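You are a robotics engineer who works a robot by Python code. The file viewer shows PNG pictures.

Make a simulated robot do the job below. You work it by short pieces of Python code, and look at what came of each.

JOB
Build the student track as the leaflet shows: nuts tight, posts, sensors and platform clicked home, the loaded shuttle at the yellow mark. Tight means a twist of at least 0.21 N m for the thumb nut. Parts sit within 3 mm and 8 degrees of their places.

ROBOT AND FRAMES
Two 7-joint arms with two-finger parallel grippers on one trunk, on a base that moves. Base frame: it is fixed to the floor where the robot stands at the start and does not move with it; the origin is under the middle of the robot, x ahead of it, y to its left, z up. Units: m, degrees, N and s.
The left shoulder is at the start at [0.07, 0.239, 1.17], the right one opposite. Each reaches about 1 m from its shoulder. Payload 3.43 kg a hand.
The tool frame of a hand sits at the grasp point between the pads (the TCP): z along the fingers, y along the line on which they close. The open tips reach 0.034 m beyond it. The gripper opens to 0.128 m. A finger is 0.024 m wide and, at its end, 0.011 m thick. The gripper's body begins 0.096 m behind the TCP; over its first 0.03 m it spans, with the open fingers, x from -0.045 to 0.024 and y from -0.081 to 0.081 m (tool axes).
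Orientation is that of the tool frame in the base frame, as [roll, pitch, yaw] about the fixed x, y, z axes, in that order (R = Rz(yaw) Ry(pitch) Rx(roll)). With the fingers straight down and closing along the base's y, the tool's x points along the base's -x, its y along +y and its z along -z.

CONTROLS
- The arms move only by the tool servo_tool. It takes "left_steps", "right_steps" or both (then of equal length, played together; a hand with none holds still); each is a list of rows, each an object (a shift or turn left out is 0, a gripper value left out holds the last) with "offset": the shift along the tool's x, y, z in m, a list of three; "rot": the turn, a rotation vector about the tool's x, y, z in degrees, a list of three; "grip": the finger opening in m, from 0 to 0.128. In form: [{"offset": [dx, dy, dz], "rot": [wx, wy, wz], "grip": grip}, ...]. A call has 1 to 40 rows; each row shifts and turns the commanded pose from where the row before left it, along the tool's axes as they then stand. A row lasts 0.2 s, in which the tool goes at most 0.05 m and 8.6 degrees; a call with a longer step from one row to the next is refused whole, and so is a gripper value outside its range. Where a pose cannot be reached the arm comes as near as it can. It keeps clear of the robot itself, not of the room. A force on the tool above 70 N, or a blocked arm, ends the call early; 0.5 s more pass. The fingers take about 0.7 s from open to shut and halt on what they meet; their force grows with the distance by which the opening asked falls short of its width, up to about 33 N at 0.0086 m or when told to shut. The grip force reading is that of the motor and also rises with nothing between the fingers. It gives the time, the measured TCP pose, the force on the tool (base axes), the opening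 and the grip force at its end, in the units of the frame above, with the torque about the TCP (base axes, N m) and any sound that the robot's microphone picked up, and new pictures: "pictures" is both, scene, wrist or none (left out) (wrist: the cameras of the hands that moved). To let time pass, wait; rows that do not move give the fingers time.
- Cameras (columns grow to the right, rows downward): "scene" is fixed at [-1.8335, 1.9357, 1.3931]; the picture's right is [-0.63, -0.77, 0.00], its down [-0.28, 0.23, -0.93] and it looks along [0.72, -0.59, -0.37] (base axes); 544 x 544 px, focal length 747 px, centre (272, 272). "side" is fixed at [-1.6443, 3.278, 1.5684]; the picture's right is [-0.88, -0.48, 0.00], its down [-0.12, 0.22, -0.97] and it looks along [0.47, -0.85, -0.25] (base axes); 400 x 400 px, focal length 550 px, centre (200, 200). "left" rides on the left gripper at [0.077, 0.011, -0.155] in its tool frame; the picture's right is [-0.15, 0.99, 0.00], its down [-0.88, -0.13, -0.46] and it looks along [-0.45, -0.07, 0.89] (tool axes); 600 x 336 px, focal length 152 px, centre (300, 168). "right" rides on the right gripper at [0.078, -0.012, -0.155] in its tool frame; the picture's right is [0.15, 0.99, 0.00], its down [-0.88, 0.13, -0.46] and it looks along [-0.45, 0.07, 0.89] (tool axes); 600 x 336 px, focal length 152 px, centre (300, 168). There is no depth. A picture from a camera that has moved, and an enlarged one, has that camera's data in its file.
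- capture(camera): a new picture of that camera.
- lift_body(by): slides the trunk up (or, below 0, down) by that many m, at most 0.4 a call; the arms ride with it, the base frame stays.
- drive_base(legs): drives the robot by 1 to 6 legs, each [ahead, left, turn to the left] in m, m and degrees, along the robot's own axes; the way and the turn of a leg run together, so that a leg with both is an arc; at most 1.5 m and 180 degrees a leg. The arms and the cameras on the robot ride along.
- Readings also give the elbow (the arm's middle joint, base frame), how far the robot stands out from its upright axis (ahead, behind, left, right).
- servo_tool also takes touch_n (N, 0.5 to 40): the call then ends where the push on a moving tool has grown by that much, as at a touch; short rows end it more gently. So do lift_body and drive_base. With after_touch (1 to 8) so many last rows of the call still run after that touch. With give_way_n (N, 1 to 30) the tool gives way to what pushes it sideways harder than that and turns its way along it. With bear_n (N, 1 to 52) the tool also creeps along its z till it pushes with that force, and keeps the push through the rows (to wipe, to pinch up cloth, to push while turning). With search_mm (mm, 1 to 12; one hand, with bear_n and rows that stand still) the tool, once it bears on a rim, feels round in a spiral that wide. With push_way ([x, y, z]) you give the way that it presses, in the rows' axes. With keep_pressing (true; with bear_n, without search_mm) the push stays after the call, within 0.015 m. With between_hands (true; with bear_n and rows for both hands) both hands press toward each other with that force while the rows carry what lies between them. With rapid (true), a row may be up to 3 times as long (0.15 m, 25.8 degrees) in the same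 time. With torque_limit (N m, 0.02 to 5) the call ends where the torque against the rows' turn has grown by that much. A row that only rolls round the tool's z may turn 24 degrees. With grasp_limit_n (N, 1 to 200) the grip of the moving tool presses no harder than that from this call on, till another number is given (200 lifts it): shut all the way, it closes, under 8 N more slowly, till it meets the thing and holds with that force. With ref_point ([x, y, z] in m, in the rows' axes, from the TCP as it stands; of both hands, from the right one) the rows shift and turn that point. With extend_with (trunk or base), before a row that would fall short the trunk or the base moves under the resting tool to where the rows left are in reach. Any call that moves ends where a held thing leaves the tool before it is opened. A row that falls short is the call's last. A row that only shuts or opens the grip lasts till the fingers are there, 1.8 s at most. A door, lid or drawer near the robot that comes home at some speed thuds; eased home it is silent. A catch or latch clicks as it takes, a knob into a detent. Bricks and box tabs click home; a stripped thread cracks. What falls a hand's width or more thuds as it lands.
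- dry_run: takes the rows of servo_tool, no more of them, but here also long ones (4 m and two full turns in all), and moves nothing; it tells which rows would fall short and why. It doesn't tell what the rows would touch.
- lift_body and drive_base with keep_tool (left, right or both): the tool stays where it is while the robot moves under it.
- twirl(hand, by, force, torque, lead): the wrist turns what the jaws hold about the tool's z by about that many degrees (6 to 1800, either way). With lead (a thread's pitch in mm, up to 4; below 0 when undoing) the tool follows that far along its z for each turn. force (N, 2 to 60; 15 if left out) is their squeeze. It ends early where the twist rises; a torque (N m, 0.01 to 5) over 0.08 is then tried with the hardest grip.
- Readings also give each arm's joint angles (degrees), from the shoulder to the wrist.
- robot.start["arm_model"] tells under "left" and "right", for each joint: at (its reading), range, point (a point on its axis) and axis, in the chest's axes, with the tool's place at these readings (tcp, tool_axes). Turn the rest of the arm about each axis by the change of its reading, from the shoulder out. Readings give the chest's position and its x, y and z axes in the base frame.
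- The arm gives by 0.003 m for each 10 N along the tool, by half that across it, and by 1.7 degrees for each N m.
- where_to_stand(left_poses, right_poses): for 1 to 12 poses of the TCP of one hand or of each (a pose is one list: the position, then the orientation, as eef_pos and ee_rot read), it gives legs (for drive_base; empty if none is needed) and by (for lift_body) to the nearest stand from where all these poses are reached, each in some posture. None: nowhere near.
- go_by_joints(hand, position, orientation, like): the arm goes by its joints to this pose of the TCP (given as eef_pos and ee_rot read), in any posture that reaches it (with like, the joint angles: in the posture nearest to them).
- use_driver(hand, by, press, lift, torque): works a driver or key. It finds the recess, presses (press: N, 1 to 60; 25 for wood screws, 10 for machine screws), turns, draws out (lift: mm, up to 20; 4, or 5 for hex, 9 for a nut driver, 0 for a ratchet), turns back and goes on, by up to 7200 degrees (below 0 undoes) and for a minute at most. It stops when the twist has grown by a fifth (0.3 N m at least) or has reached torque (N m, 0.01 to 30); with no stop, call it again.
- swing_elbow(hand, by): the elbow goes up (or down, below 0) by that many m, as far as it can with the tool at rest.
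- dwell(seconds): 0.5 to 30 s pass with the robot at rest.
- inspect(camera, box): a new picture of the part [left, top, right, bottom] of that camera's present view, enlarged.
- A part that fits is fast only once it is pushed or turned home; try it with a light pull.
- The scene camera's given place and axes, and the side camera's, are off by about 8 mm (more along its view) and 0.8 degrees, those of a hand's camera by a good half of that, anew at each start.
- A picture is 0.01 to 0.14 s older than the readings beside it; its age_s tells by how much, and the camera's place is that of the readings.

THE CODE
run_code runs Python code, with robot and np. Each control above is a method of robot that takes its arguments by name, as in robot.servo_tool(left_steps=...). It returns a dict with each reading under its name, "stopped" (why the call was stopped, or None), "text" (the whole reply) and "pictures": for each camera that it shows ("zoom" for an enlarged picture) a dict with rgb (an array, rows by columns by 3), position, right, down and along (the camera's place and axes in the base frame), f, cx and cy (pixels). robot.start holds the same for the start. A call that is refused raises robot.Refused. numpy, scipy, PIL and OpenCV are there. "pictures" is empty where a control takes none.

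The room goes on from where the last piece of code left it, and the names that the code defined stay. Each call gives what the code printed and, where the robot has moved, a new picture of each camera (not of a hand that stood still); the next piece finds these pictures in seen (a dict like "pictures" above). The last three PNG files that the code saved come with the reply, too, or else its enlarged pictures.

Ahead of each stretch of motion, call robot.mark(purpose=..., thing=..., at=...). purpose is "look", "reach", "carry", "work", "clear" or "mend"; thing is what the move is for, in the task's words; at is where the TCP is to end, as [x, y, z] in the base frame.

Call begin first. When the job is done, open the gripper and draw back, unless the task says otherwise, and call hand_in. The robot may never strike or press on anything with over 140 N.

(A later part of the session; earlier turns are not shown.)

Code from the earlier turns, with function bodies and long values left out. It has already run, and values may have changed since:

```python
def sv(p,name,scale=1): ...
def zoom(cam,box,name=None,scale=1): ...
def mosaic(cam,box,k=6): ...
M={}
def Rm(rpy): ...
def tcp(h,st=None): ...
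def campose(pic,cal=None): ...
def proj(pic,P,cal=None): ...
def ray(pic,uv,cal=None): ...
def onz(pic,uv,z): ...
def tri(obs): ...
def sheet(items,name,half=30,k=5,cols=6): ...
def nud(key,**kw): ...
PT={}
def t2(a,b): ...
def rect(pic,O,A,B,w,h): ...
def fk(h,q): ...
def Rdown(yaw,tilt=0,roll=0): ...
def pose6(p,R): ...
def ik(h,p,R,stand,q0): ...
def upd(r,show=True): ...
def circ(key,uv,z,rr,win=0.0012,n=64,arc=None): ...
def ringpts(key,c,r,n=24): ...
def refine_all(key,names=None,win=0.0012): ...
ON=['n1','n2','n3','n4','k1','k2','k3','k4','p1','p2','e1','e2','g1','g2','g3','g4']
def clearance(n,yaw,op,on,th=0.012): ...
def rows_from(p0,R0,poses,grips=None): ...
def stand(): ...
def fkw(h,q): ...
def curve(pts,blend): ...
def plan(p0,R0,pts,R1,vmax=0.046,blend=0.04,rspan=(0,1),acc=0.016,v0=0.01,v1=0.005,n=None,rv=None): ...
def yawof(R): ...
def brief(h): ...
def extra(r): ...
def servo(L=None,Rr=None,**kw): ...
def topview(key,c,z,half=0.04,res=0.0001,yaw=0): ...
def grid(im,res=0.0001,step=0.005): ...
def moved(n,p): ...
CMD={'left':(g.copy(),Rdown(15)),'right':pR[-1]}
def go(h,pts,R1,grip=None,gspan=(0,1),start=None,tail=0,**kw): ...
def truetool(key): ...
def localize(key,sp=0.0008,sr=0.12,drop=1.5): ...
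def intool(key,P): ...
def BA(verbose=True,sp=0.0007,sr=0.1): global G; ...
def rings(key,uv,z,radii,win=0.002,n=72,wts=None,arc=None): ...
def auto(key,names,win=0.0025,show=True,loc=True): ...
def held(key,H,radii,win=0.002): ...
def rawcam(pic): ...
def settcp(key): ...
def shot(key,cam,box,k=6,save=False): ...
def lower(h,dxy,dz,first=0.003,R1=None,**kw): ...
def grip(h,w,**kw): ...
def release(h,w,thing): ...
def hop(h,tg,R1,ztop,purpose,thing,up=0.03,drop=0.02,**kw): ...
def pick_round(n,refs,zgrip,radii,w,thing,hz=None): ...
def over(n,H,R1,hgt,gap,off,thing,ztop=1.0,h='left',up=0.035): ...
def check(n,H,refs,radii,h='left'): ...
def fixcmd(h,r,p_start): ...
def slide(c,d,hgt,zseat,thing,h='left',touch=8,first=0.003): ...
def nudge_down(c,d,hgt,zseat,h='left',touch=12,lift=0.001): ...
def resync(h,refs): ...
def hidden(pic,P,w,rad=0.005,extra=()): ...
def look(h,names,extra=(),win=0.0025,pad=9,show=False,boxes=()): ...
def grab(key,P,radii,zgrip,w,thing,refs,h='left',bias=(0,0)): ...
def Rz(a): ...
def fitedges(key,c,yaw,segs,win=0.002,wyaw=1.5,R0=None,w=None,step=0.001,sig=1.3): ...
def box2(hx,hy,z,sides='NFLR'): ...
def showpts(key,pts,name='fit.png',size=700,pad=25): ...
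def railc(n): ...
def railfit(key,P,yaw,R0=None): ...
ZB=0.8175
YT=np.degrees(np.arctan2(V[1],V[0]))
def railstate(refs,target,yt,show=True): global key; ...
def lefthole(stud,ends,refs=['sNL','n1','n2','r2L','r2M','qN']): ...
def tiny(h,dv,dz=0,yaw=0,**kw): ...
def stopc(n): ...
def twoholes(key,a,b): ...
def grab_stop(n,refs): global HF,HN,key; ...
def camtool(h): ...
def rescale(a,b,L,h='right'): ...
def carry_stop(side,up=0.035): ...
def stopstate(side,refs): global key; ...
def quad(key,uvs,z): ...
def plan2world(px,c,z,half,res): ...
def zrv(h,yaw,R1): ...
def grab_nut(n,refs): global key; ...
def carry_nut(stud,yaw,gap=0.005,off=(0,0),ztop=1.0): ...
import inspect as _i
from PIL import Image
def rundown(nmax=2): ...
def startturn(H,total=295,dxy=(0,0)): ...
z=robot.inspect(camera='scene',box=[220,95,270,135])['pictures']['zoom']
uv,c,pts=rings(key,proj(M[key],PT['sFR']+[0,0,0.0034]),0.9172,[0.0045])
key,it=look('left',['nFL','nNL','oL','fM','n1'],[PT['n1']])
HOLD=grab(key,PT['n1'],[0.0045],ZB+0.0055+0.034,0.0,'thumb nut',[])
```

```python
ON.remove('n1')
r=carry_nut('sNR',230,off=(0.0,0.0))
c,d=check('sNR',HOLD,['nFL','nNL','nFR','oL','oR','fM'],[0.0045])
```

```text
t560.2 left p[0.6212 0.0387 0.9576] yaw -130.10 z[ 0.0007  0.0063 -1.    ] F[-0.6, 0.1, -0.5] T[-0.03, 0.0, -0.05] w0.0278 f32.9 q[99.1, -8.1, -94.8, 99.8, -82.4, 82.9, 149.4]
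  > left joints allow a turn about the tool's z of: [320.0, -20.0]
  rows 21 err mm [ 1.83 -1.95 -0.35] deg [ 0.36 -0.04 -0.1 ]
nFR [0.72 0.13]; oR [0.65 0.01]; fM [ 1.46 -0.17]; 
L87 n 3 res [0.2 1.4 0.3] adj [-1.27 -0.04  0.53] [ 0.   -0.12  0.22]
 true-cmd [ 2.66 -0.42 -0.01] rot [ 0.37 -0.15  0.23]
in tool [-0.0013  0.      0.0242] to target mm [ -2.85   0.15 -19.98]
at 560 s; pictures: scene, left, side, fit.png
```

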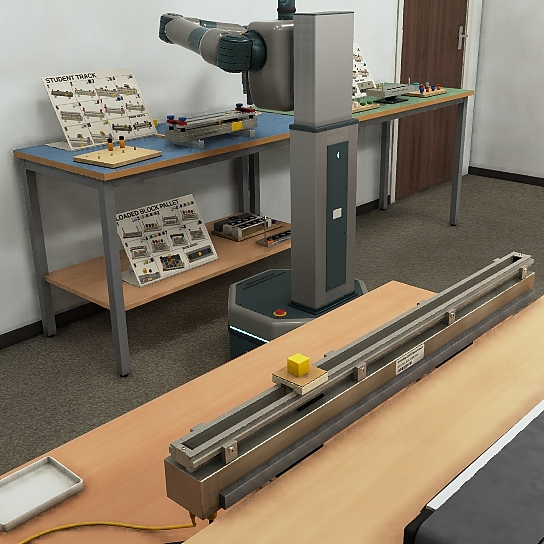

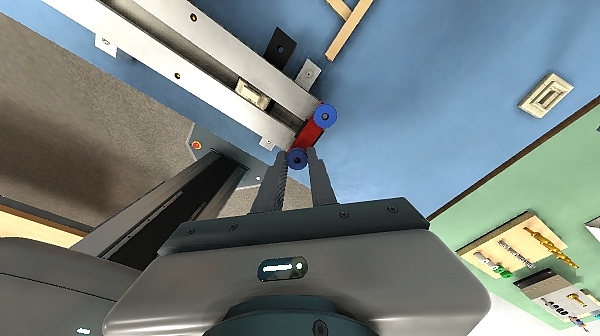

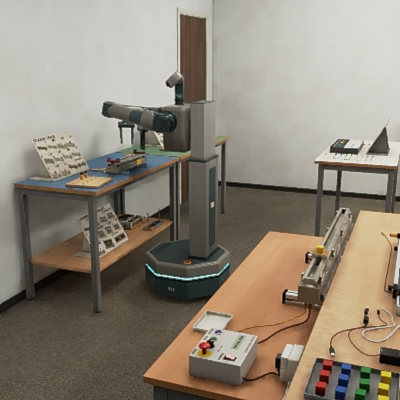

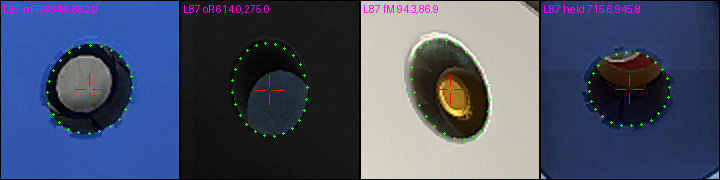

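```python
c,d=check('sNR',HOLD,['nFR','oR'],[0.0045])
dd=d.copy(); dd[0]+=0.0009
robot.mark(purpose='carry',thing='thumb nut',at=[float(x) for x in CMD['left'][0]+[dd[0],dd[1],-0.008]])
r=lower('left',dd,0.008,first=0.0025,touch_n=2.5,vmax=0.002); fixcmd('left',r,None)
c,d=check('sNR',HOLD,['nFR','oR'],[0.0045])
```

```text
nFR [0.74 0.14]; oR [0.87 0.11]; 
L88 n 2 res [0.  0.1] adj [-0.54 -0.11  0.06] [-0.    0.06  0.03]
 true-cmd [ 2.7  -0.29 -0.29] rot [0.37 0.03 0.04]
in tool [-0.0013  0.0001  0.0242] to target mm [ -2.89  -0.03 -19.71]
t561.9 left p[0.6185 0.0408 0.9518] yaw -130.10 z[ 0.0007  0.0063 -1.    ] F[-1.0, -0.3, 0.8] T[0.01, 0.03, 0.0] w0.0278 f33.3 q[98.7, -8.0, -95.2, 100.3, -82.9, 82.5, 149.9]
  > left joints allow a turn about the tool's z of: [320.0, -20.0]
  > stopped in row 5 (left hand): the force on the tool changed by as much as was asked; the commanded pose now lies on the row's line, as far along as the tool got
  STOPPED stopped in row 5 (left hand): the force on the tool changed by as much as was asked; the commanded pose now lies on the row's line, as far along as the tool got
  rows 5 err mm [1.12 0.18 1.85] deg [ 0.36 -0.04 -0.1 ]
nFR [ 0.43 -1.29]; oR [ 0.56 -1.2 ]; 
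L89 n 2 res [0.1 0. ] adj [-0.3   1.03 -0.31] [0.05 0.05 0.03]
 true-cmd [2.08 1.1  0.77] rot [ 0.34 -0.02  0.04]
in tool [-0.0013  0.      0.0242] to target mm [ -0.23  -1.36 -14.61]
at 562 s; pictures: scene, left, side, fit.png
```

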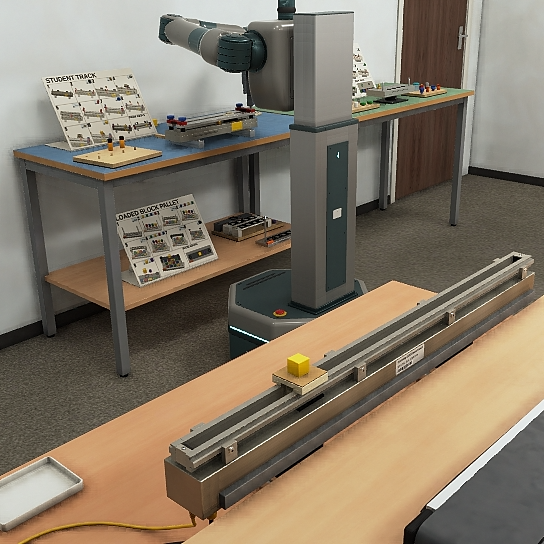

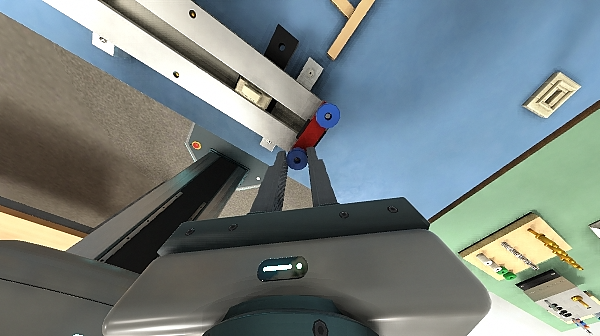

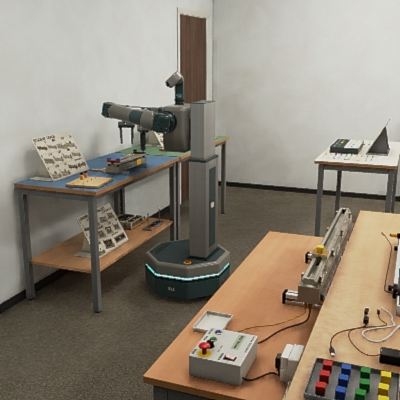

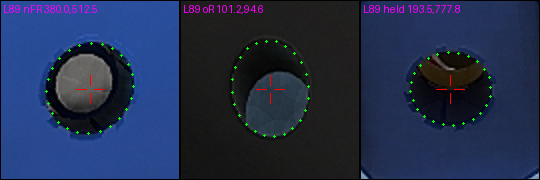

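```python
r=lower('left',d*0.75,0.0035,first=0.0004,touch_n=2.5,vmax=0.0012); fixcmd('left',r,None)
c,d=check('sNR',HOLD,['nFR','oR'],[0.0045])
```

```text
t563.0 left p[0.6183 0.0404 0.9515] yaw -130.10 z[ 0.0007  0.0063 -1.    ] F[0.4, -0.7, 0.4] T[-0.03, 0.03, 0.0] w0.0278 f33.5 q[98.7, -8.0, -95.2, 100.3, -82.9, 82.5, 149.9]
  > left joints allow a turn about the tool's z of: [320.0, -20.0]
  > stopped in row 3 (left hand): the force on the tool changed by as much as was asked; the commanded pose now lies on the row's line, as far along as the tool got
  STOPPED stopped in row 3 (left hand): the force on the tool changed by as much as was asked; the commanded pose now lies on the row's line, as far along as the tool got
  rows 4 err mm [1.09 0.8  3.2 ] deg [ 0.36 -0.04 -0.1 ]
nFR [ 0.37 -1.28]; oR [ 0.61 -1.15]; 
L90 n 2 res [0.1 0.1] adj [-0.22  1.01 -0.43] [0.05 0.06 0.06]
 true-cmd [2.13 1.53 0.77] rot [ 0.33 -0.01  0.08]
in tool [-0.0013  0.      0.0242] to target mm [ -0.1   -0.75 -14.32]
at 563 s; pictures: scene, side, fit.png
```

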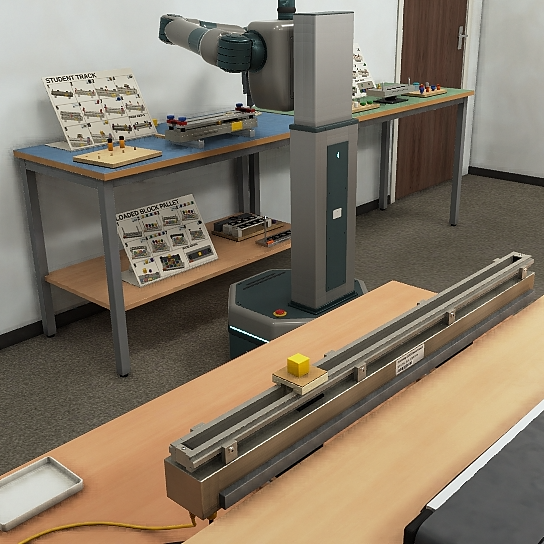

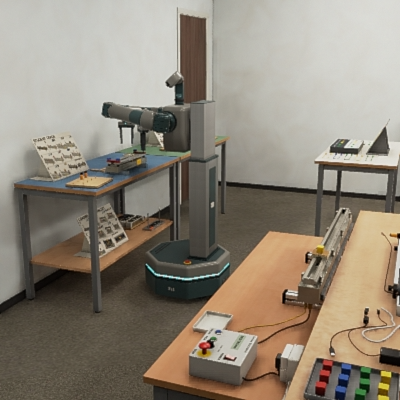

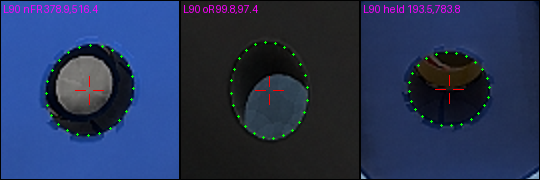

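```python
r=lower('left',d,0.003,first=0.0002,touch_n=3.5,vmax=0.001); fixcmd('left',r,None)
c,d=check('sNR',HOLD,['nFR','oR'],[0.0045])
```

```text
t564.0 left p[0.6179 0.0379 0.9493] yaw -130.00 z[ 0.0043  0.0078 -1.    ] F[1.9, 1.2, 0.8] T[0.04, -0.1, 0.08] w0.0278 f33.0 q[98.6, -8.3, -95.4, 100.4, -83.2, 82.3, 150.3]
  > left joints allow a turn about the tool's z of: [320.0, -20.0]
  rows 4 err mm [ 0.79 -0.95  0.8 ] deg [ 0.45 -0.24  0.  ]
nFR [-0.73  0.33]; oR [-0.55  0.73]; 
L91 n 2 res [0.1 0.1] adj [ 0.67 -0.3  -0.76] [-0.06 -0.01  0.05]
 true-cmd [1.11 1.08 1.72] rot [ 0.27 -0.17  0.13]
in tool [-0.0013  0.      0.0242] to target mm [  0.95   0.48 -12.26]
at 564 s; pictures: scene, side, fit.png
```

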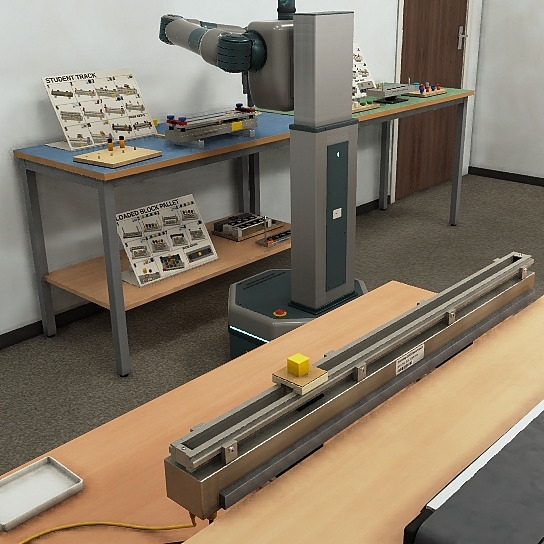

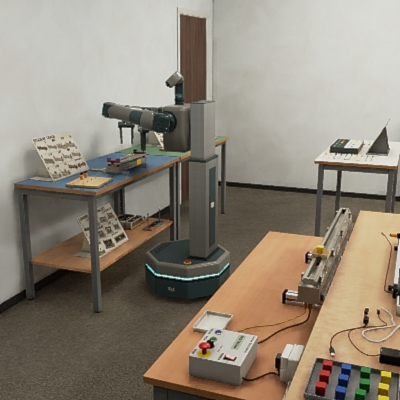

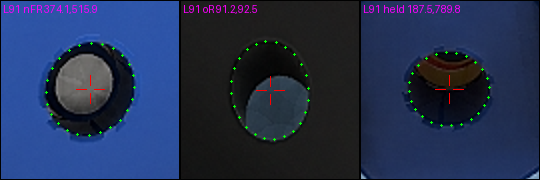

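```python
r=startturn([-0.0013,0],dxy=(0.0007,0.0004))
```

```text
t568.9 left p[0.6179 0.0397 0.9449] yaw -65.00 z[ 0.0032  0.0015 -1.    ] F[1.9, 1.3, 2.1] T[-0.05, -0.02, 0.06] w0.027 f32.9 q[92.0, -7.8, -90.1, 100.7, -88.6, 89.4, -144.1]
  > left joints allow a turn about the tool's z of: [20.0, -320.0]
at 569 s; pictures: scene, left, side
```

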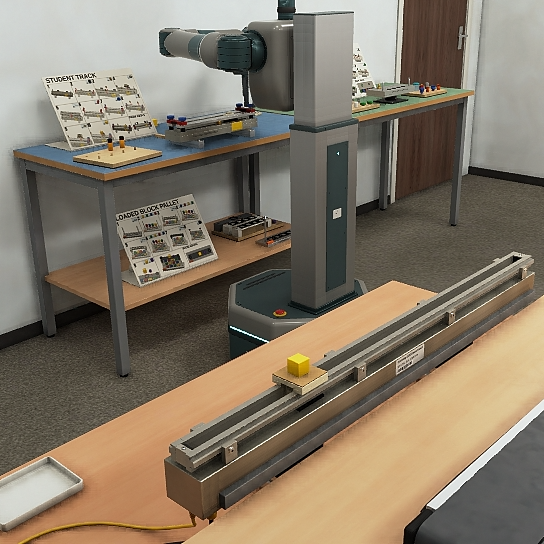

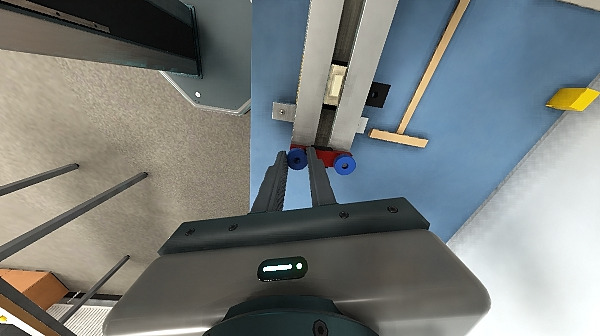

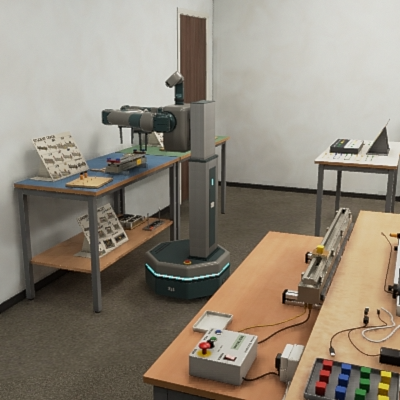

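```python
r=rundown()
z=robot.inspect(camera='scene',box=[220,95,270,135])['pictures']['zoom']
Image.fromarray(z['rgb']).save('a.png')
```

```text
t634.9 left p[0.6194 0.0376 0.9425] yaw -65.10 z[ 0.0032  0.0015 -1.    ] F[0.4, 0.5, -1.3] T[0.02, -0.02, 0.01] w0.0423 f0.1 q[91.3, -8.0, -90.0, 100.3, -89.2, 89.7, -144.3]
rolled 1080.0 strokes 7 stopped None []
t662.5 left p[0.6173 0.0378 0.9417] yaw 9.50 z[-0.0075  0.0023 -1.    ] F[-0.7, 0.1, -0.3] T[0.0, 0.05, 0.02] w0.0423 f0.0 q[91.6, -7.9, -90.3, 100.1, -88.4, 89.3, -70.1]
rolled 82.0 strokes 4 stopped the twist at the wrist rose to the torque asked for []
at 663 s; pictures: scene, left, side, a.png
```

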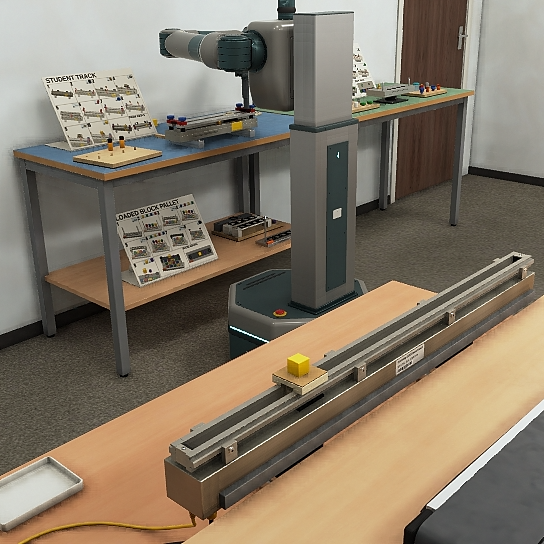

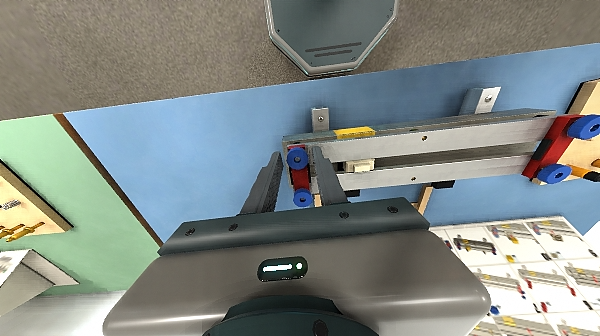

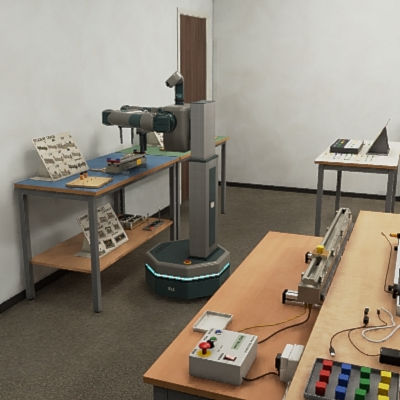

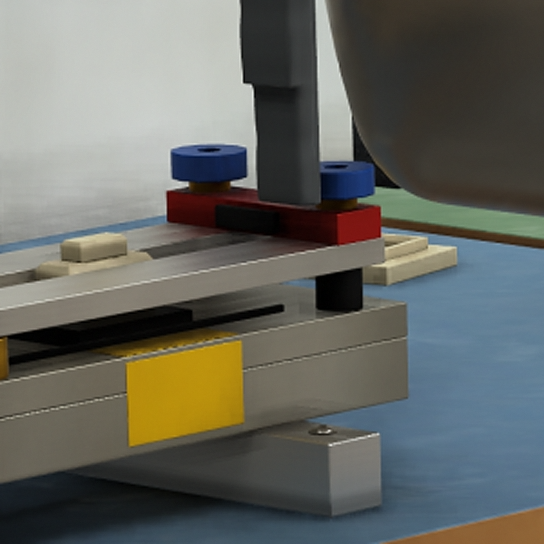

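```python
CMD['left']=tcp('left')
key,it=look('left',['nFR','oL','oR','nFL','nNL'],[PT['sNR']])
uv,c,pts=rings(key,proj(M[key],PT['sNR']+[0,0,0.0034]),0.9172,[0.0045]); print(c,c-PT['sNR'])
PT['nNR']=np.r_[(c[:2]+PT['sNR'][:2])/2,0.9172]
CMD['left']=truetool(key); print(CMD['left'][0],yawof(CMD['left'][1]))
z=robot.inspect(camera='scene',box=[95,130,145,170])['pictures']['zoom']; Image.fromarray(z['rgb']).save('a.png')
print([k for k in M if not (k[0] in 'LR' and k[1:].isdigit())])
import os; print(sorted(os.listdir('.')))
```

```text
nFR [-0.   -0.73]; oL [-0.1  -1.81]; oR [ 0.01 -1.  ]; nFL [-0.3  -2.26]; 
L92 n 4 res [0.2 1.  0.1 0.2] adj [-0.12  0.58  0.38] [ 0.07  0.04 -0.02]
 true-cmd [ 1.28  1.14 -0.59] rot [ 0.06 -0.01 -0.  ]
[0.6188 0.0394 0.9172] [ 0.0004 -0.0001  0.0035]
[0.6186 0.0389 0.9411] 9.499809168790515
['sc0', 'sd0', 'tl', 'tr', 'ts', 'sc3', 'sd3', 'sc5', 'sc8', 'Lcube1', 'sc9', 'sd9', 'Rcube1', 'Rcube2', 'Rplat1', 'n2a', 'Lcube2']
['.link', '.mark', '.new', '.shown', 'L0.png', 'L1.png', 'L1s.png', 'L2.png', 'L2s.png', 'L3.png', 'L3s.png', 'L4.png', 'L4s.png', 'R0.png', 'R1.png', 'R1s.png', 'R2.png', 'a.png', 'a1.png', 'b.png', 'board.png', 'c.png', 'fit.png', 'l1.png', 'l2.png', 'l3.png', 'leaf.png', 'leafr.png', 'now.json', 'pics', 'printed.txt', 's1.png', 's2.png', 's3.png', 'sc0.png', 'sc3.png', 'sd3.png', 't1.png', 't2.png', 'track.png']
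at 663 s; pictures: a.png
```

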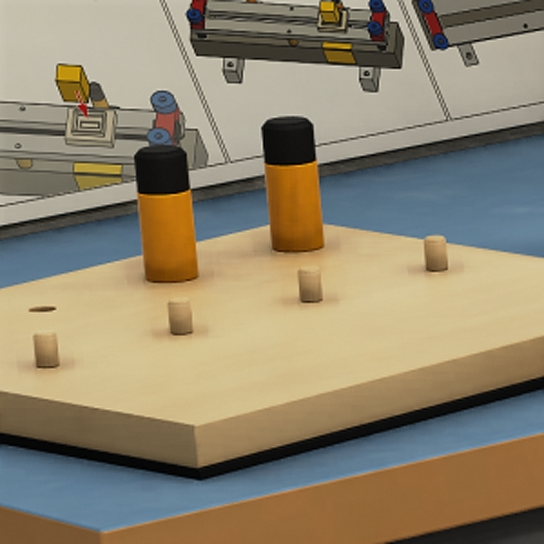

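View /tmp/leafr.png

```text
The path /tmp/leafr.png does not exist. Please provide a valid path.
```

```python
print(os.getcwd())
Image.open('leafr.png').save('b.png'); Image.open('leaf.png').save('c.png')
print(Image.open('leafr.png').size,Image.open('leaf.png').size)
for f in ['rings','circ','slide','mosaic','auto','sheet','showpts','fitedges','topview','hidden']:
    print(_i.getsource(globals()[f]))
```

```text
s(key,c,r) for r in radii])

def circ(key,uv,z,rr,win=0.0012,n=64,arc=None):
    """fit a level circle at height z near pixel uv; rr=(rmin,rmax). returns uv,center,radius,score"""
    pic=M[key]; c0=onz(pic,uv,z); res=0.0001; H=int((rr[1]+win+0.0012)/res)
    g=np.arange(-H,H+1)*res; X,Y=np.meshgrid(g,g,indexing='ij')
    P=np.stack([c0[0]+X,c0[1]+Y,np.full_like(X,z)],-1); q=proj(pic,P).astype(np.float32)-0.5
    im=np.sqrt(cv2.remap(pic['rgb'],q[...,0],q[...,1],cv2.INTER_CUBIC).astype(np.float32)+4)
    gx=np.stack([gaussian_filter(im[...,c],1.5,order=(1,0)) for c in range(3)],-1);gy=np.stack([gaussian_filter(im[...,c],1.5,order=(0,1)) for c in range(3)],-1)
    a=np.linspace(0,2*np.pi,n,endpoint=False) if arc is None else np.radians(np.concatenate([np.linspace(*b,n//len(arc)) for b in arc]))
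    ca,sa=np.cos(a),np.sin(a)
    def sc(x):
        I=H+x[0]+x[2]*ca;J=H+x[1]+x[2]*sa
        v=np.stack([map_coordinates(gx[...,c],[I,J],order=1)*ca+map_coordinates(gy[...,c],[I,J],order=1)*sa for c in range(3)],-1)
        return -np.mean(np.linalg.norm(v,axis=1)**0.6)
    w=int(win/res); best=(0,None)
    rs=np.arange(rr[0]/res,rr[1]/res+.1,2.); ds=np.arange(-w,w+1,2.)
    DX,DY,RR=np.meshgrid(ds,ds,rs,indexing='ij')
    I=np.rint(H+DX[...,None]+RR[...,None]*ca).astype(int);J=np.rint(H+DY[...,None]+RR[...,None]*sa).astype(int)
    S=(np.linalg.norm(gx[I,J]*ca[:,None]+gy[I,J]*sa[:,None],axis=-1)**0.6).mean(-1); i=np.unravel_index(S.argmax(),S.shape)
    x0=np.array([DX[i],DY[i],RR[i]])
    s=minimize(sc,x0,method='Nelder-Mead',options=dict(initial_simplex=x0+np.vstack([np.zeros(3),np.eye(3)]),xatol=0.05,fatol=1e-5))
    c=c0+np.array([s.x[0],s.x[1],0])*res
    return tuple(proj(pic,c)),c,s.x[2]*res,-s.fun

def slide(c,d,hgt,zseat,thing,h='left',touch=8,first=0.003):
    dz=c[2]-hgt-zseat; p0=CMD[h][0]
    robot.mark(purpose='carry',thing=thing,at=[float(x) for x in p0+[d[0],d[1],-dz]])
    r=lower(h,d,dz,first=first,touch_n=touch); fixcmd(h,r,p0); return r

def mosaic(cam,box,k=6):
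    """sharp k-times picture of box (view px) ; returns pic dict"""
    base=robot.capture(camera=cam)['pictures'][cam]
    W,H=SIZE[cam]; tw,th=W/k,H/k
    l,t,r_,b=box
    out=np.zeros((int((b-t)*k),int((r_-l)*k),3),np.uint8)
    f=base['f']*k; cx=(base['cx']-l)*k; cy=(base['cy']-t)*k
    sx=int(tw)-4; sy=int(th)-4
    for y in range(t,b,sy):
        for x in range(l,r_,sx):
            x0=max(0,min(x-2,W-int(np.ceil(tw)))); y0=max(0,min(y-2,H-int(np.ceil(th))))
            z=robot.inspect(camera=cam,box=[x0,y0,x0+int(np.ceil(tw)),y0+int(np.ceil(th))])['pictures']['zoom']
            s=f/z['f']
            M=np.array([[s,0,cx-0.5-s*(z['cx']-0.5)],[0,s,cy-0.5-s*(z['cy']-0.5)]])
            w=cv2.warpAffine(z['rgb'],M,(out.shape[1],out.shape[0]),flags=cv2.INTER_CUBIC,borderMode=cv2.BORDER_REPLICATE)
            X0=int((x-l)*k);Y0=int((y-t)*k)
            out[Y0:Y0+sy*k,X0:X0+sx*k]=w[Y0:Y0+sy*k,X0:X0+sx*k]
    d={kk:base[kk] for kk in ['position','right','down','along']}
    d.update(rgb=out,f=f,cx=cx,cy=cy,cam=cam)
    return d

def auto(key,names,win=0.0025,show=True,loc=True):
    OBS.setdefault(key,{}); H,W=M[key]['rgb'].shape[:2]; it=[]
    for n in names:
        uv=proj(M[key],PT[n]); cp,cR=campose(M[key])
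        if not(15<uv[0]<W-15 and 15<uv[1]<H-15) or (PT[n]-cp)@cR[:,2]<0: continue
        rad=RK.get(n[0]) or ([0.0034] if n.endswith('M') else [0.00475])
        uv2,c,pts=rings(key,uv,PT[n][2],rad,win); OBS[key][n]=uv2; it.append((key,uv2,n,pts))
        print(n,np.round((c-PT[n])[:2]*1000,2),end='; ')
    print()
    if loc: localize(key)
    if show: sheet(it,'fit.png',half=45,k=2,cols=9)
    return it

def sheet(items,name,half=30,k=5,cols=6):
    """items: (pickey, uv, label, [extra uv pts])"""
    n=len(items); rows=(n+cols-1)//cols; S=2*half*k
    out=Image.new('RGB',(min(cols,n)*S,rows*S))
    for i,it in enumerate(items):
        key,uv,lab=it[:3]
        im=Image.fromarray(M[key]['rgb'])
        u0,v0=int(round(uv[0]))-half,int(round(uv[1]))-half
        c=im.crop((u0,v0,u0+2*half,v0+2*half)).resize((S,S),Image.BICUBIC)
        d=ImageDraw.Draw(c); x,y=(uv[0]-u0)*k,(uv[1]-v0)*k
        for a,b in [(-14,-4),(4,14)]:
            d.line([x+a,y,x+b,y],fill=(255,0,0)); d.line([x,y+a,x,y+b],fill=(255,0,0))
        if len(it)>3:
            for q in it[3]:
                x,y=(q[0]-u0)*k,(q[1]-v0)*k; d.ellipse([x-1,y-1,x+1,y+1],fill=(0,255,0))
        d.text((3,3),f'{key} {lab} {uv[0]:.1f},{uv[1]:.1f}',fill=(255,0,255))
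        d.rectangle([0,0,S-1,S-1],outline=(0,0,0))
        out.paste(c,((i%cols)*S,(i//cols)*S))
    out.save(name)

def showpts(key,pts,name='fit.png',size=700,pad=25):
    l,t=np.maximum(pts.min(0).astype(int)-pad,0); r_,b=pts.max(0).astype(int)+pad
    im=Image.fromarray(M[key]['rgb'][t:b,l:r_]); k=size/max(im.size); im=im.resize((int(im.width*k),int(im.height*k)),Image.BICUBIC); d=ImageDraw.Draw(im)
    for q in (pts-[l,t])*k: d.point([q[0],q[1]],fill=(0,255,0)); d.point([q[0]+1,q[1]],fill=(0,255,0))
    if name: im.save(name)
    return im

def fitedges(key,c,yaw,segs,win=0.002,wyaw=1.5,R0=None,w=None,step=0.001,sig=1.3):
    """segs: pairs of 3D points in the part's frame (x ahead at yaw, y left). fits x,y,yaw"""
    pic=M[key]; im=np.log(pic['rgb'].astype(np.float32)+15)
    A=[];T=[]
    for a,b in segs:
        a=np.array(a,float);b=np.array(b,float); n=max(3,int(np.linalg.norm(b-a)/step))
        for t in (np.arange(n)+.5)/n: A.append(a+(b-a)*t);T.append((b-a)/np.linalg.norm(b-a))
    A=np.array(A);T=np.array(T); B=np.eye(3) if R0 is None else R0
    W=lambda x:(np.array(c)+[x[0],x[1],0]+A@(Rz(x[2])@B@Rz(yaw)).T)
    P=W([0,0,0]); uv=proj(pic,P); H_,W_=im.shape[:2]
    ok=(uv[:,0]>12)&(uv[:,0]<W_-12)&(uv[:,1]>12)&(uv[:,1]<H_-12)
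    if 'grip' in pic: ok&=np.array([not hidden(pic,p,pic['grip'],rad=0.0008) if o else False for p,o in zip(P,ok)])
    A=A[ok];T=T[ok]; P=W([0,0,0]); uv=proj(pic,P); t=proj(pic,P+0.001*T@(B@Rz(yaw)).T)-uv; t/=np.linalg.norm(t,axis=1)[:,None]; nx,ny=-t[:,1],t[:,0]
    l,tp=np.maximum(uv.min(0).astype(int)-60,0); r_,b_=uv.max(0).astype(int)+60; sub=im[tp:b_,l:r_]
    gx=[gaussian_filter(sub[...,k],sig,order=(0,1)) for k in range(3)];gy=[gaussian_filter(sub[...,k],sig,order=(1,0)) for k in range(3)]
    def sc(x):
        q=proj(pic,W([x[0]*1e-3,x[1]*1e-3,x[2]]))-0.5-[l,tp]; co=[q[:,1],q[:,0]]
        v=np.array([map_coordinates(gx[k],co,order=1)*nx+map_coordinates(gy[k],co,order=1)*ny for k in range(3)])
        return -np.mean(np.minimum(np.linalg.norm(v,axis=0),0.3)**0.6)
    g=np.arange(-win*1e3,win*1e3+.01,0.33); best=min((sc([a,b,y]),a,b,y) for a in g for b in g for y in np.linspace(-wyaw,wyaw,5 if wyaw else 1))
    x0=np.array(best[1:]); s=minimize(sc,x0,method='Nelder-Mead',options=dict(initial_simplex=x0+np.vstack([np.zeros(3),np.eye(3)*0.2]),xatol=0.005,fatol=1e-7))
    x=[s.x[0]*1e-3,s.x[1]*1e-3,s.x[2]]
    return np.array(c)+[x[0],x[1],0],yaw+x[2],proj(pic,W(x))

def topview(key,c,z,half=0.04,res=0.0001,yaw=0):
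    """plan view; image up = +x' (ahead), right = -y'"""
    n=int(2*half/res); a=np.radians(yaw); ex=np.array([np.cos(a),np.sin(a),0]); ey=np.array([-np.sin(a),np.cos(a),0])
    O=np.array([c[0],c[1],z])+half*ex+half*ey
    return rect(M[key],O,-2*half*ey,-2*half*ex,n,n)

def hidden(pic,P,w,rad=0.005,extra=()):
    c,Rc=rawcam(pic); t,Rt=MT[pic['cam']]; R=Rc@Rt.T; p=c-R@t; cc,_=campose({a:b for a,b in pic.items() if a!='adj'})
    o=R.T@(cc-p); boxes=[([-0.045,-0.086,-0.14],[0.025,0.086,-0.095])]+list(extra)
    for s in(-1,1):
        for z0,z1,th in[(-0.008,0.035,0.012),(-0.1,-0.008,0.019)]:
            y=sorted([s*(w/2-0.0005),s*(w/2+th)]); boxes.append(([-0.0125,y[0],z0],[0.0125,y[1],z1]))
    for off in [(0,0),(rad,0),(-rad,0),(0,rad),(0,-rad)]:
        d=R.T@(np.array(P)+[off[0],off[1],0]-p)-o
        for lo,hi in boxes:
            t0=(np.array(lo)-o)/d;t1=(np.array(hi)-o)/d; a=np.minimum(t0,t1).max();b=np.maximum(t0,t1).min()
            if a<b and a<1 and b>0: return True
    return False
at 663 s; pictures: b.png, c.png
```

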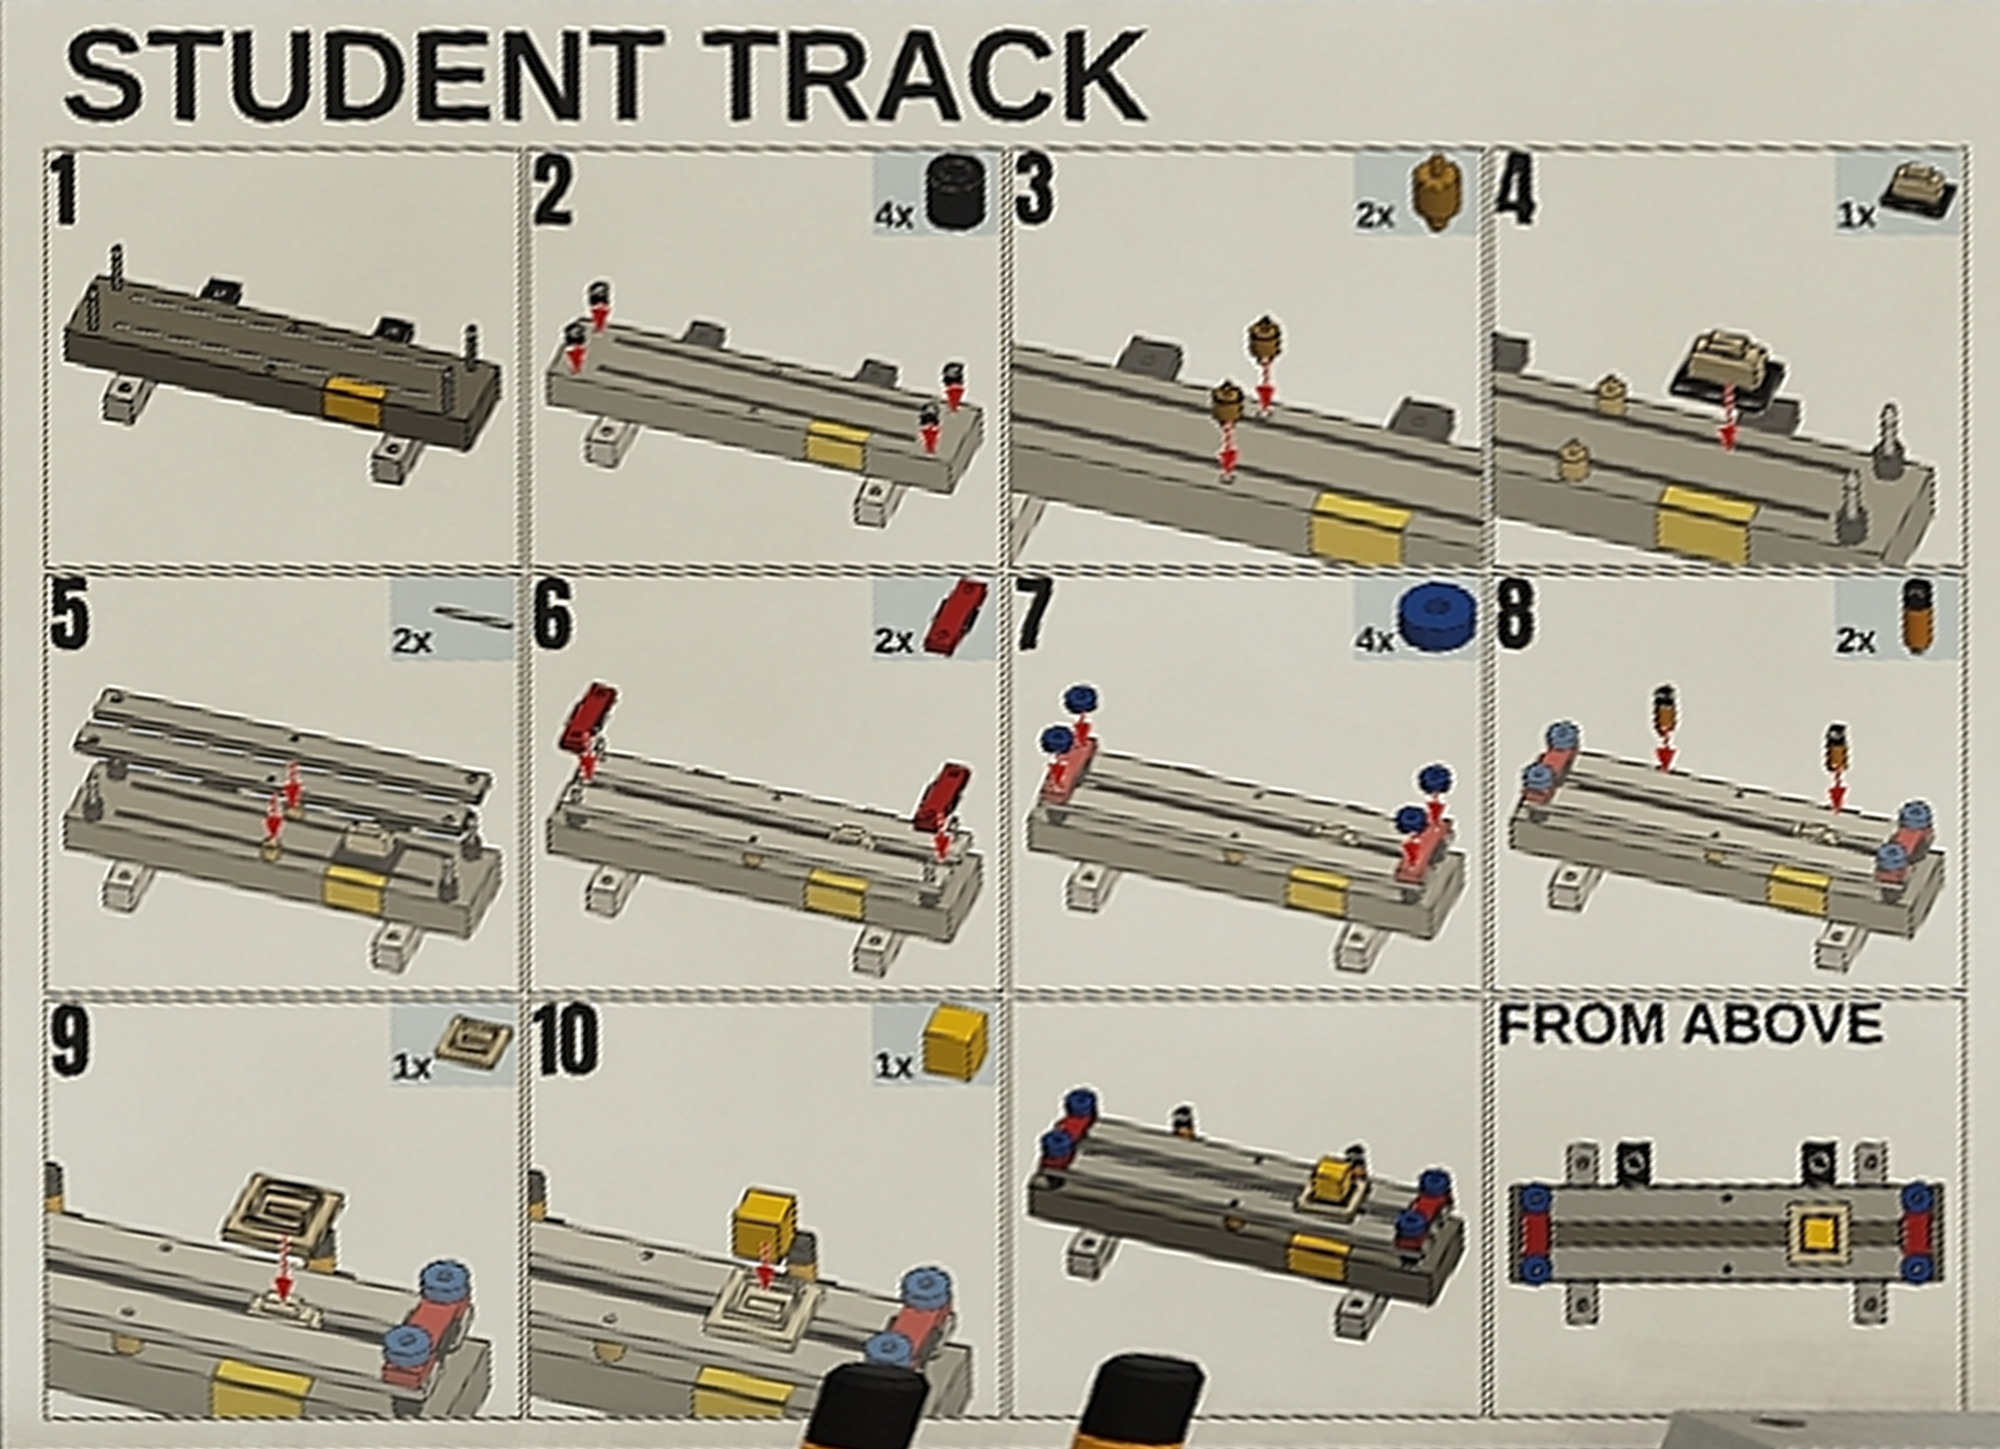

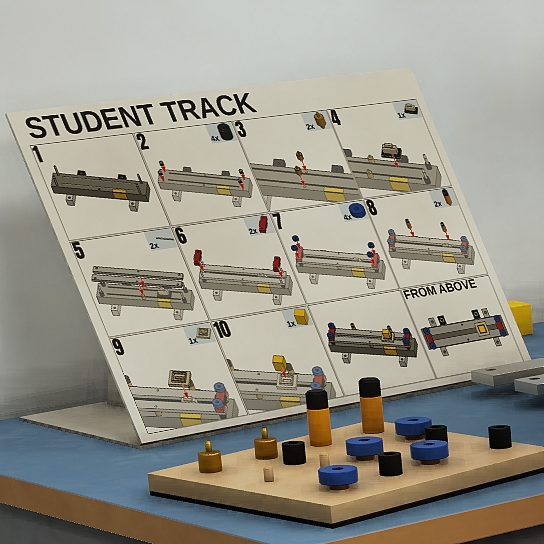

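```python
r=hop('left',PT['e2']+[0,0,0.040],Rdown(YT),0.985,'reach','sensor',up=0.022,drop=0.02,grip=0.036,gspan=(0.3,0.7))
key,it=look('left',['nFL','nNL','oL'],[PT['e2'],PT['e1'],PT['e2']-[0,0,0.044],PT['e1']-[0,0,0.044]],pad=14)
uv=proj(M[key],PT['e2'])
sheet(it,'a.png',half=45,k=2,cols=9)
sheet([(key,uv,'e2'),(key,proj(M[key],PT['e1']),'e1')],'fit.png',half=110,k=3)
```

```text
t667.0 left p[0.6718 0.6119 0.8981] yaw 7.60 z[ 0.002  -0.0015 -1.    ] F[0.1, 0.2, -0.2] T[-0.04, 0.04, 0.01] w0.0362 f0.1 q[82.3, 62.8, -86.2, 110.6, -94.6, 88.0, -132.0]
  > left joints allow a turn about the tool's z of: [40.0, -300.0]
  rows 18 err mm [-0.04 -1.44 -3.06] deg [-0.09 -0.11 -0.03]
nFL [0.39 0.6 ]; nNL [0.45 0.43]; oL [0.83 0.23]; 
L93 n 3 res [0.2 0.1 0.3] adj [ 0.16 -0.71  0.37] [ 0.1   0.04 -0.14]
 true-cmd [ 1.13 -0.13 -2.05] rot [-0.05 -0.18 -0.03]
at 667 s; pictures: scene, left, side, a.png, fit.png
```

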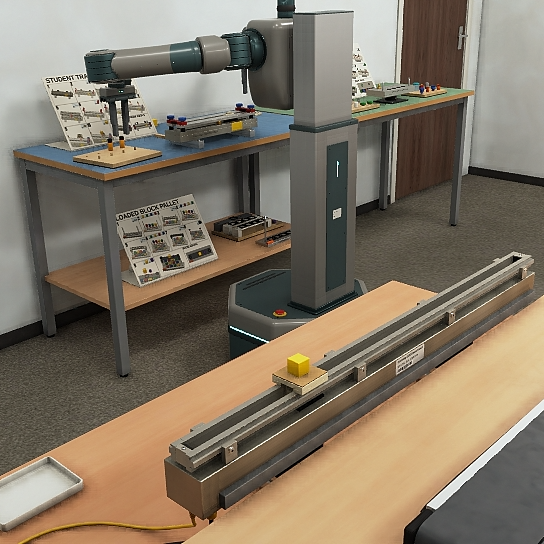

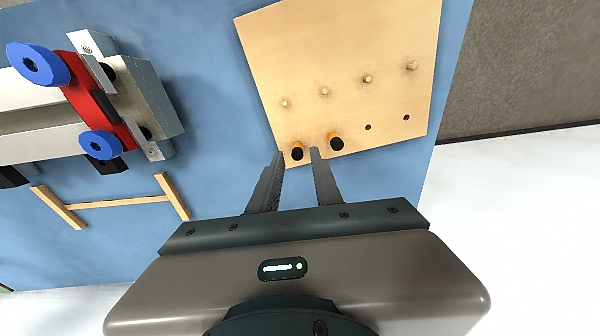

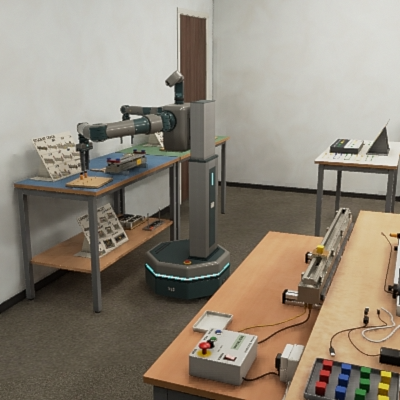

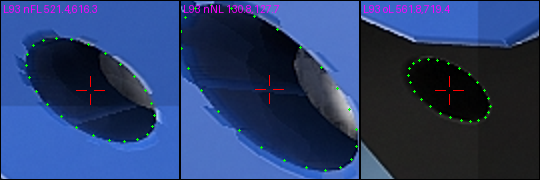

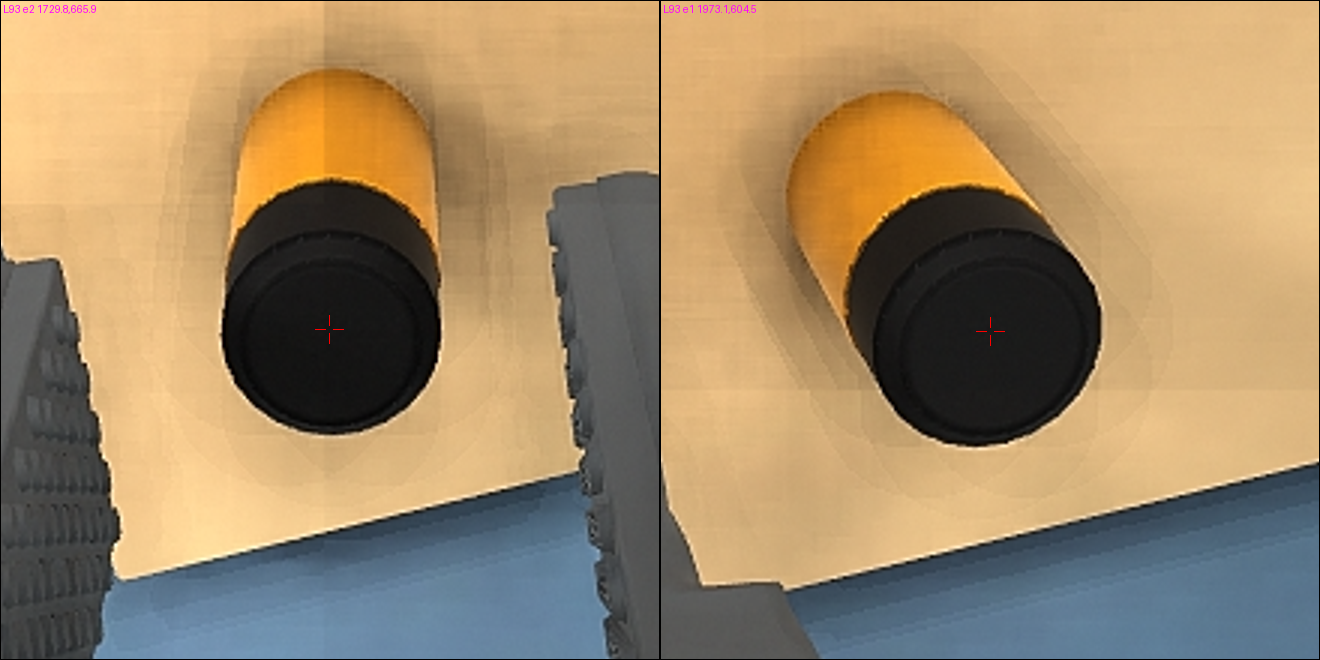

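```python
def sens(key,P,ztop,zs=((0.002,0),(0.015,180),(0.0437,180)),rr=(0.0084,0.0094),half=80):
    cp,_=campose(M[key]); a0=np.degrees(np.arctan2(P[1]-cp[1],P[0]-cp[0])); out=[]; pts=[]
    for dz,side in zs:
        z=ztop-dz; uv=proj(M[key],np.r_[P[:2],z]); uv,c,rad,s=circ(key,uv,z,rr,win=0.002,arc=[(a0+side-half,a0+side+half)])
        a=np.radians(np.linspace(a0+side-half,a0+side+half,15)); pts.append(proj(M[key],c+np.c_[np.cos(a),np.sin(a),0*a]*rad)); out.append((c,rad))
        print(f' dz {dz}: off',np.round((c-P)[:2]*1000,2),'r',round(rad*1000,2),'s',round(s,2))
    return out,np.vstack(pts)
its=[]
for n in('e2','e1'):
    o,pts=sens(key,PT[n],0.8612); its.append((key,proj(M[key],PT[n]-[0,0,0.015]),n,pts))
    print('top flat',circ(key,proj(M[key],PT[n]),0.8612,(0.0062,0.0078))[1:3])
sheet(its,'fit.png',half=80,k=4)
```

```text
dz 0.002: off [1.26 0.08] r 8.74 s 2.31
 dz 0.015: off [1.9  0.11] r 8.96 s 1.67
 dz 0.0437: off [1.26 0.11] r 8.92 s 0.87
top flat (array([0.6727, 0.6128, 0.8612]), np.float64(0.007974863593770226))
 dz 0.002: off [1.42 0.4 ] r 8.71 s 2.25
 dz 0.015: off [1.98 0.76] r 9.01 s 1.6
 dz 0.0437: off [1.44 0.44] r 8.96 s 0.87
top flat (array([0.6581, 0.6692, 0.8612]), np.float64(0.008708991774416475))
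at 667 s; pictures: fit.png
```

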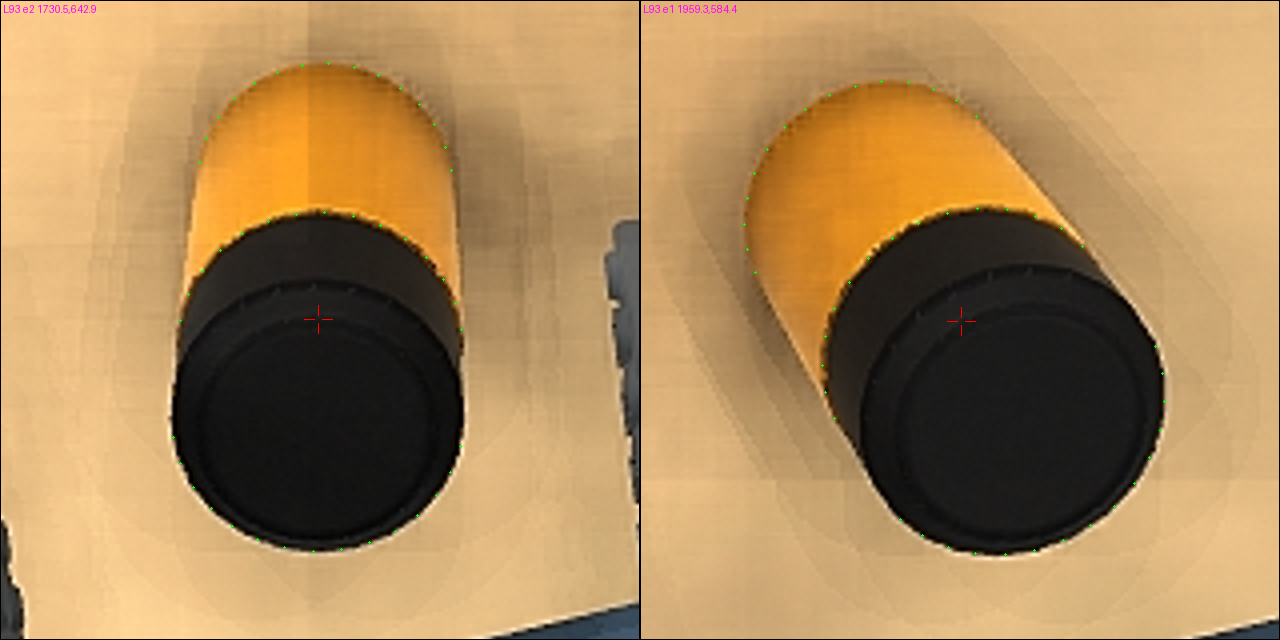

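```python
PT['e2']=PT['e2']+[0.00126,0.0001,0]; PT['e1']=PT['e1']+[0.00143,0.00042,0]
ZSN=((0.002,0),(0.0131,180),(0.0437,180))
def grab_sensor(key,P,refs):
    o,pts=sens(key,P,P[2],ZSN); c=np.r_[np.mean([x[0][:2] for x in o],0),P[2]]
    p,R=truetool(key); d=c-(p+R@[0,0,0.02]); dz=p[2]-(P[2]-0.022+0.034); print('shift',d[:2],dz)
    robot.mark(purpose='reach',thing='sensor',at=[float(x) for x in CMD['left'][0]+[d[0],d[1],-dz]])
    r=lower('left',d,dz,touch_n=6); fixcmd('left',r,None)
    if r['stopped']: return None
    grip('left',0.0)
    k2,it2=look('left',refs,[P,P-[0,0,0.044]],pad=14)
    o,pts=sens(k2,c,P[2],ZSN,half=70); Hs=[intool(k2,x[0]) for x in o]; print(np.round(np.array(Hs)*1000,2))
    sheet([(k2,proj(M[k2],c-[0,0,0.015]),'held',pts)],'fit.png',half=80,k=4)
    return Hs
HS=grab_sensor(key,PT['e2'],['nFL','nNL','oL'])
```

```text
dz 0.002: off [ 0.05 -0.01] r 8.72 s 2.31
 dz 0.0131: off [-0.07  0.04] r 8.89 s 1.67
 dz 0.0437: off [0.02 0.01] r 8.93 s 0.86
shift [0.0001 0.0003] 0.025946159722907924
t668.9 left p[0.6726 0.6135 0.8746] yaw 7.60 z[ 0.002  -0.0015 -1.    ] F[-0.9, 0.4, -0.3] T[-0.02, -0.01, -0.04] w0.0362 f0.1 q[79.9, 62.6, -86.9, 110.0, -96.6, 85.7, -132.2]
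  > left joints allow a turn about the tool's z of: [40.0, -300.0]
  rows 7 err mm [ 0.69 -0.11 -0.62] deg [-0.09 -0.11 -0.03]
t669.5 left p[0.6721 0.6135 0.8746] yaw 7.60 z[ 0.002  -0.0015 -1.    ] F[0.0, 0.4, 0.4] T[-0.04, 0.02, 0.01] w0.0166 f33.1 q[79.9, 62.6, -86.9, 110.1, -96.6, 85.7, -132.2]
  > left_mean force: [-0.01, -0.45, -0.35]
  > right_mean force: [0.05, 0.22, -0.29]
  > left joints allow a turn about the tool's z of: [40.0, -300.0]
nFL [-1.19 -2.48]; oL [-0.6 -2.6]; 
L94 n 2 res [0.1 0.2] adj [ 2.32  0.26 -1.08] [ 0.05  0.08 -0.12]
 true-cmd [ 0.72 -0.45 -1.45] rot [-0.16 -0.11 -0.04]
 dz 0.002: off [-0.02 -0.29] r 8.56 s 1.93
 dz 0.0131: off [-0.7  -0.33] r 8.53 s 1.32
 dz 0.0437: off [-0.64 -0.25] r 8.51 s 0.82
[[-0.42 -0.   14.6 ]
 [ 0.27  0.08 25.7 ]
 [ 0.24  0.24 56.3 ]]
at 670 s; pictures: scene, left, side, fit.png
```

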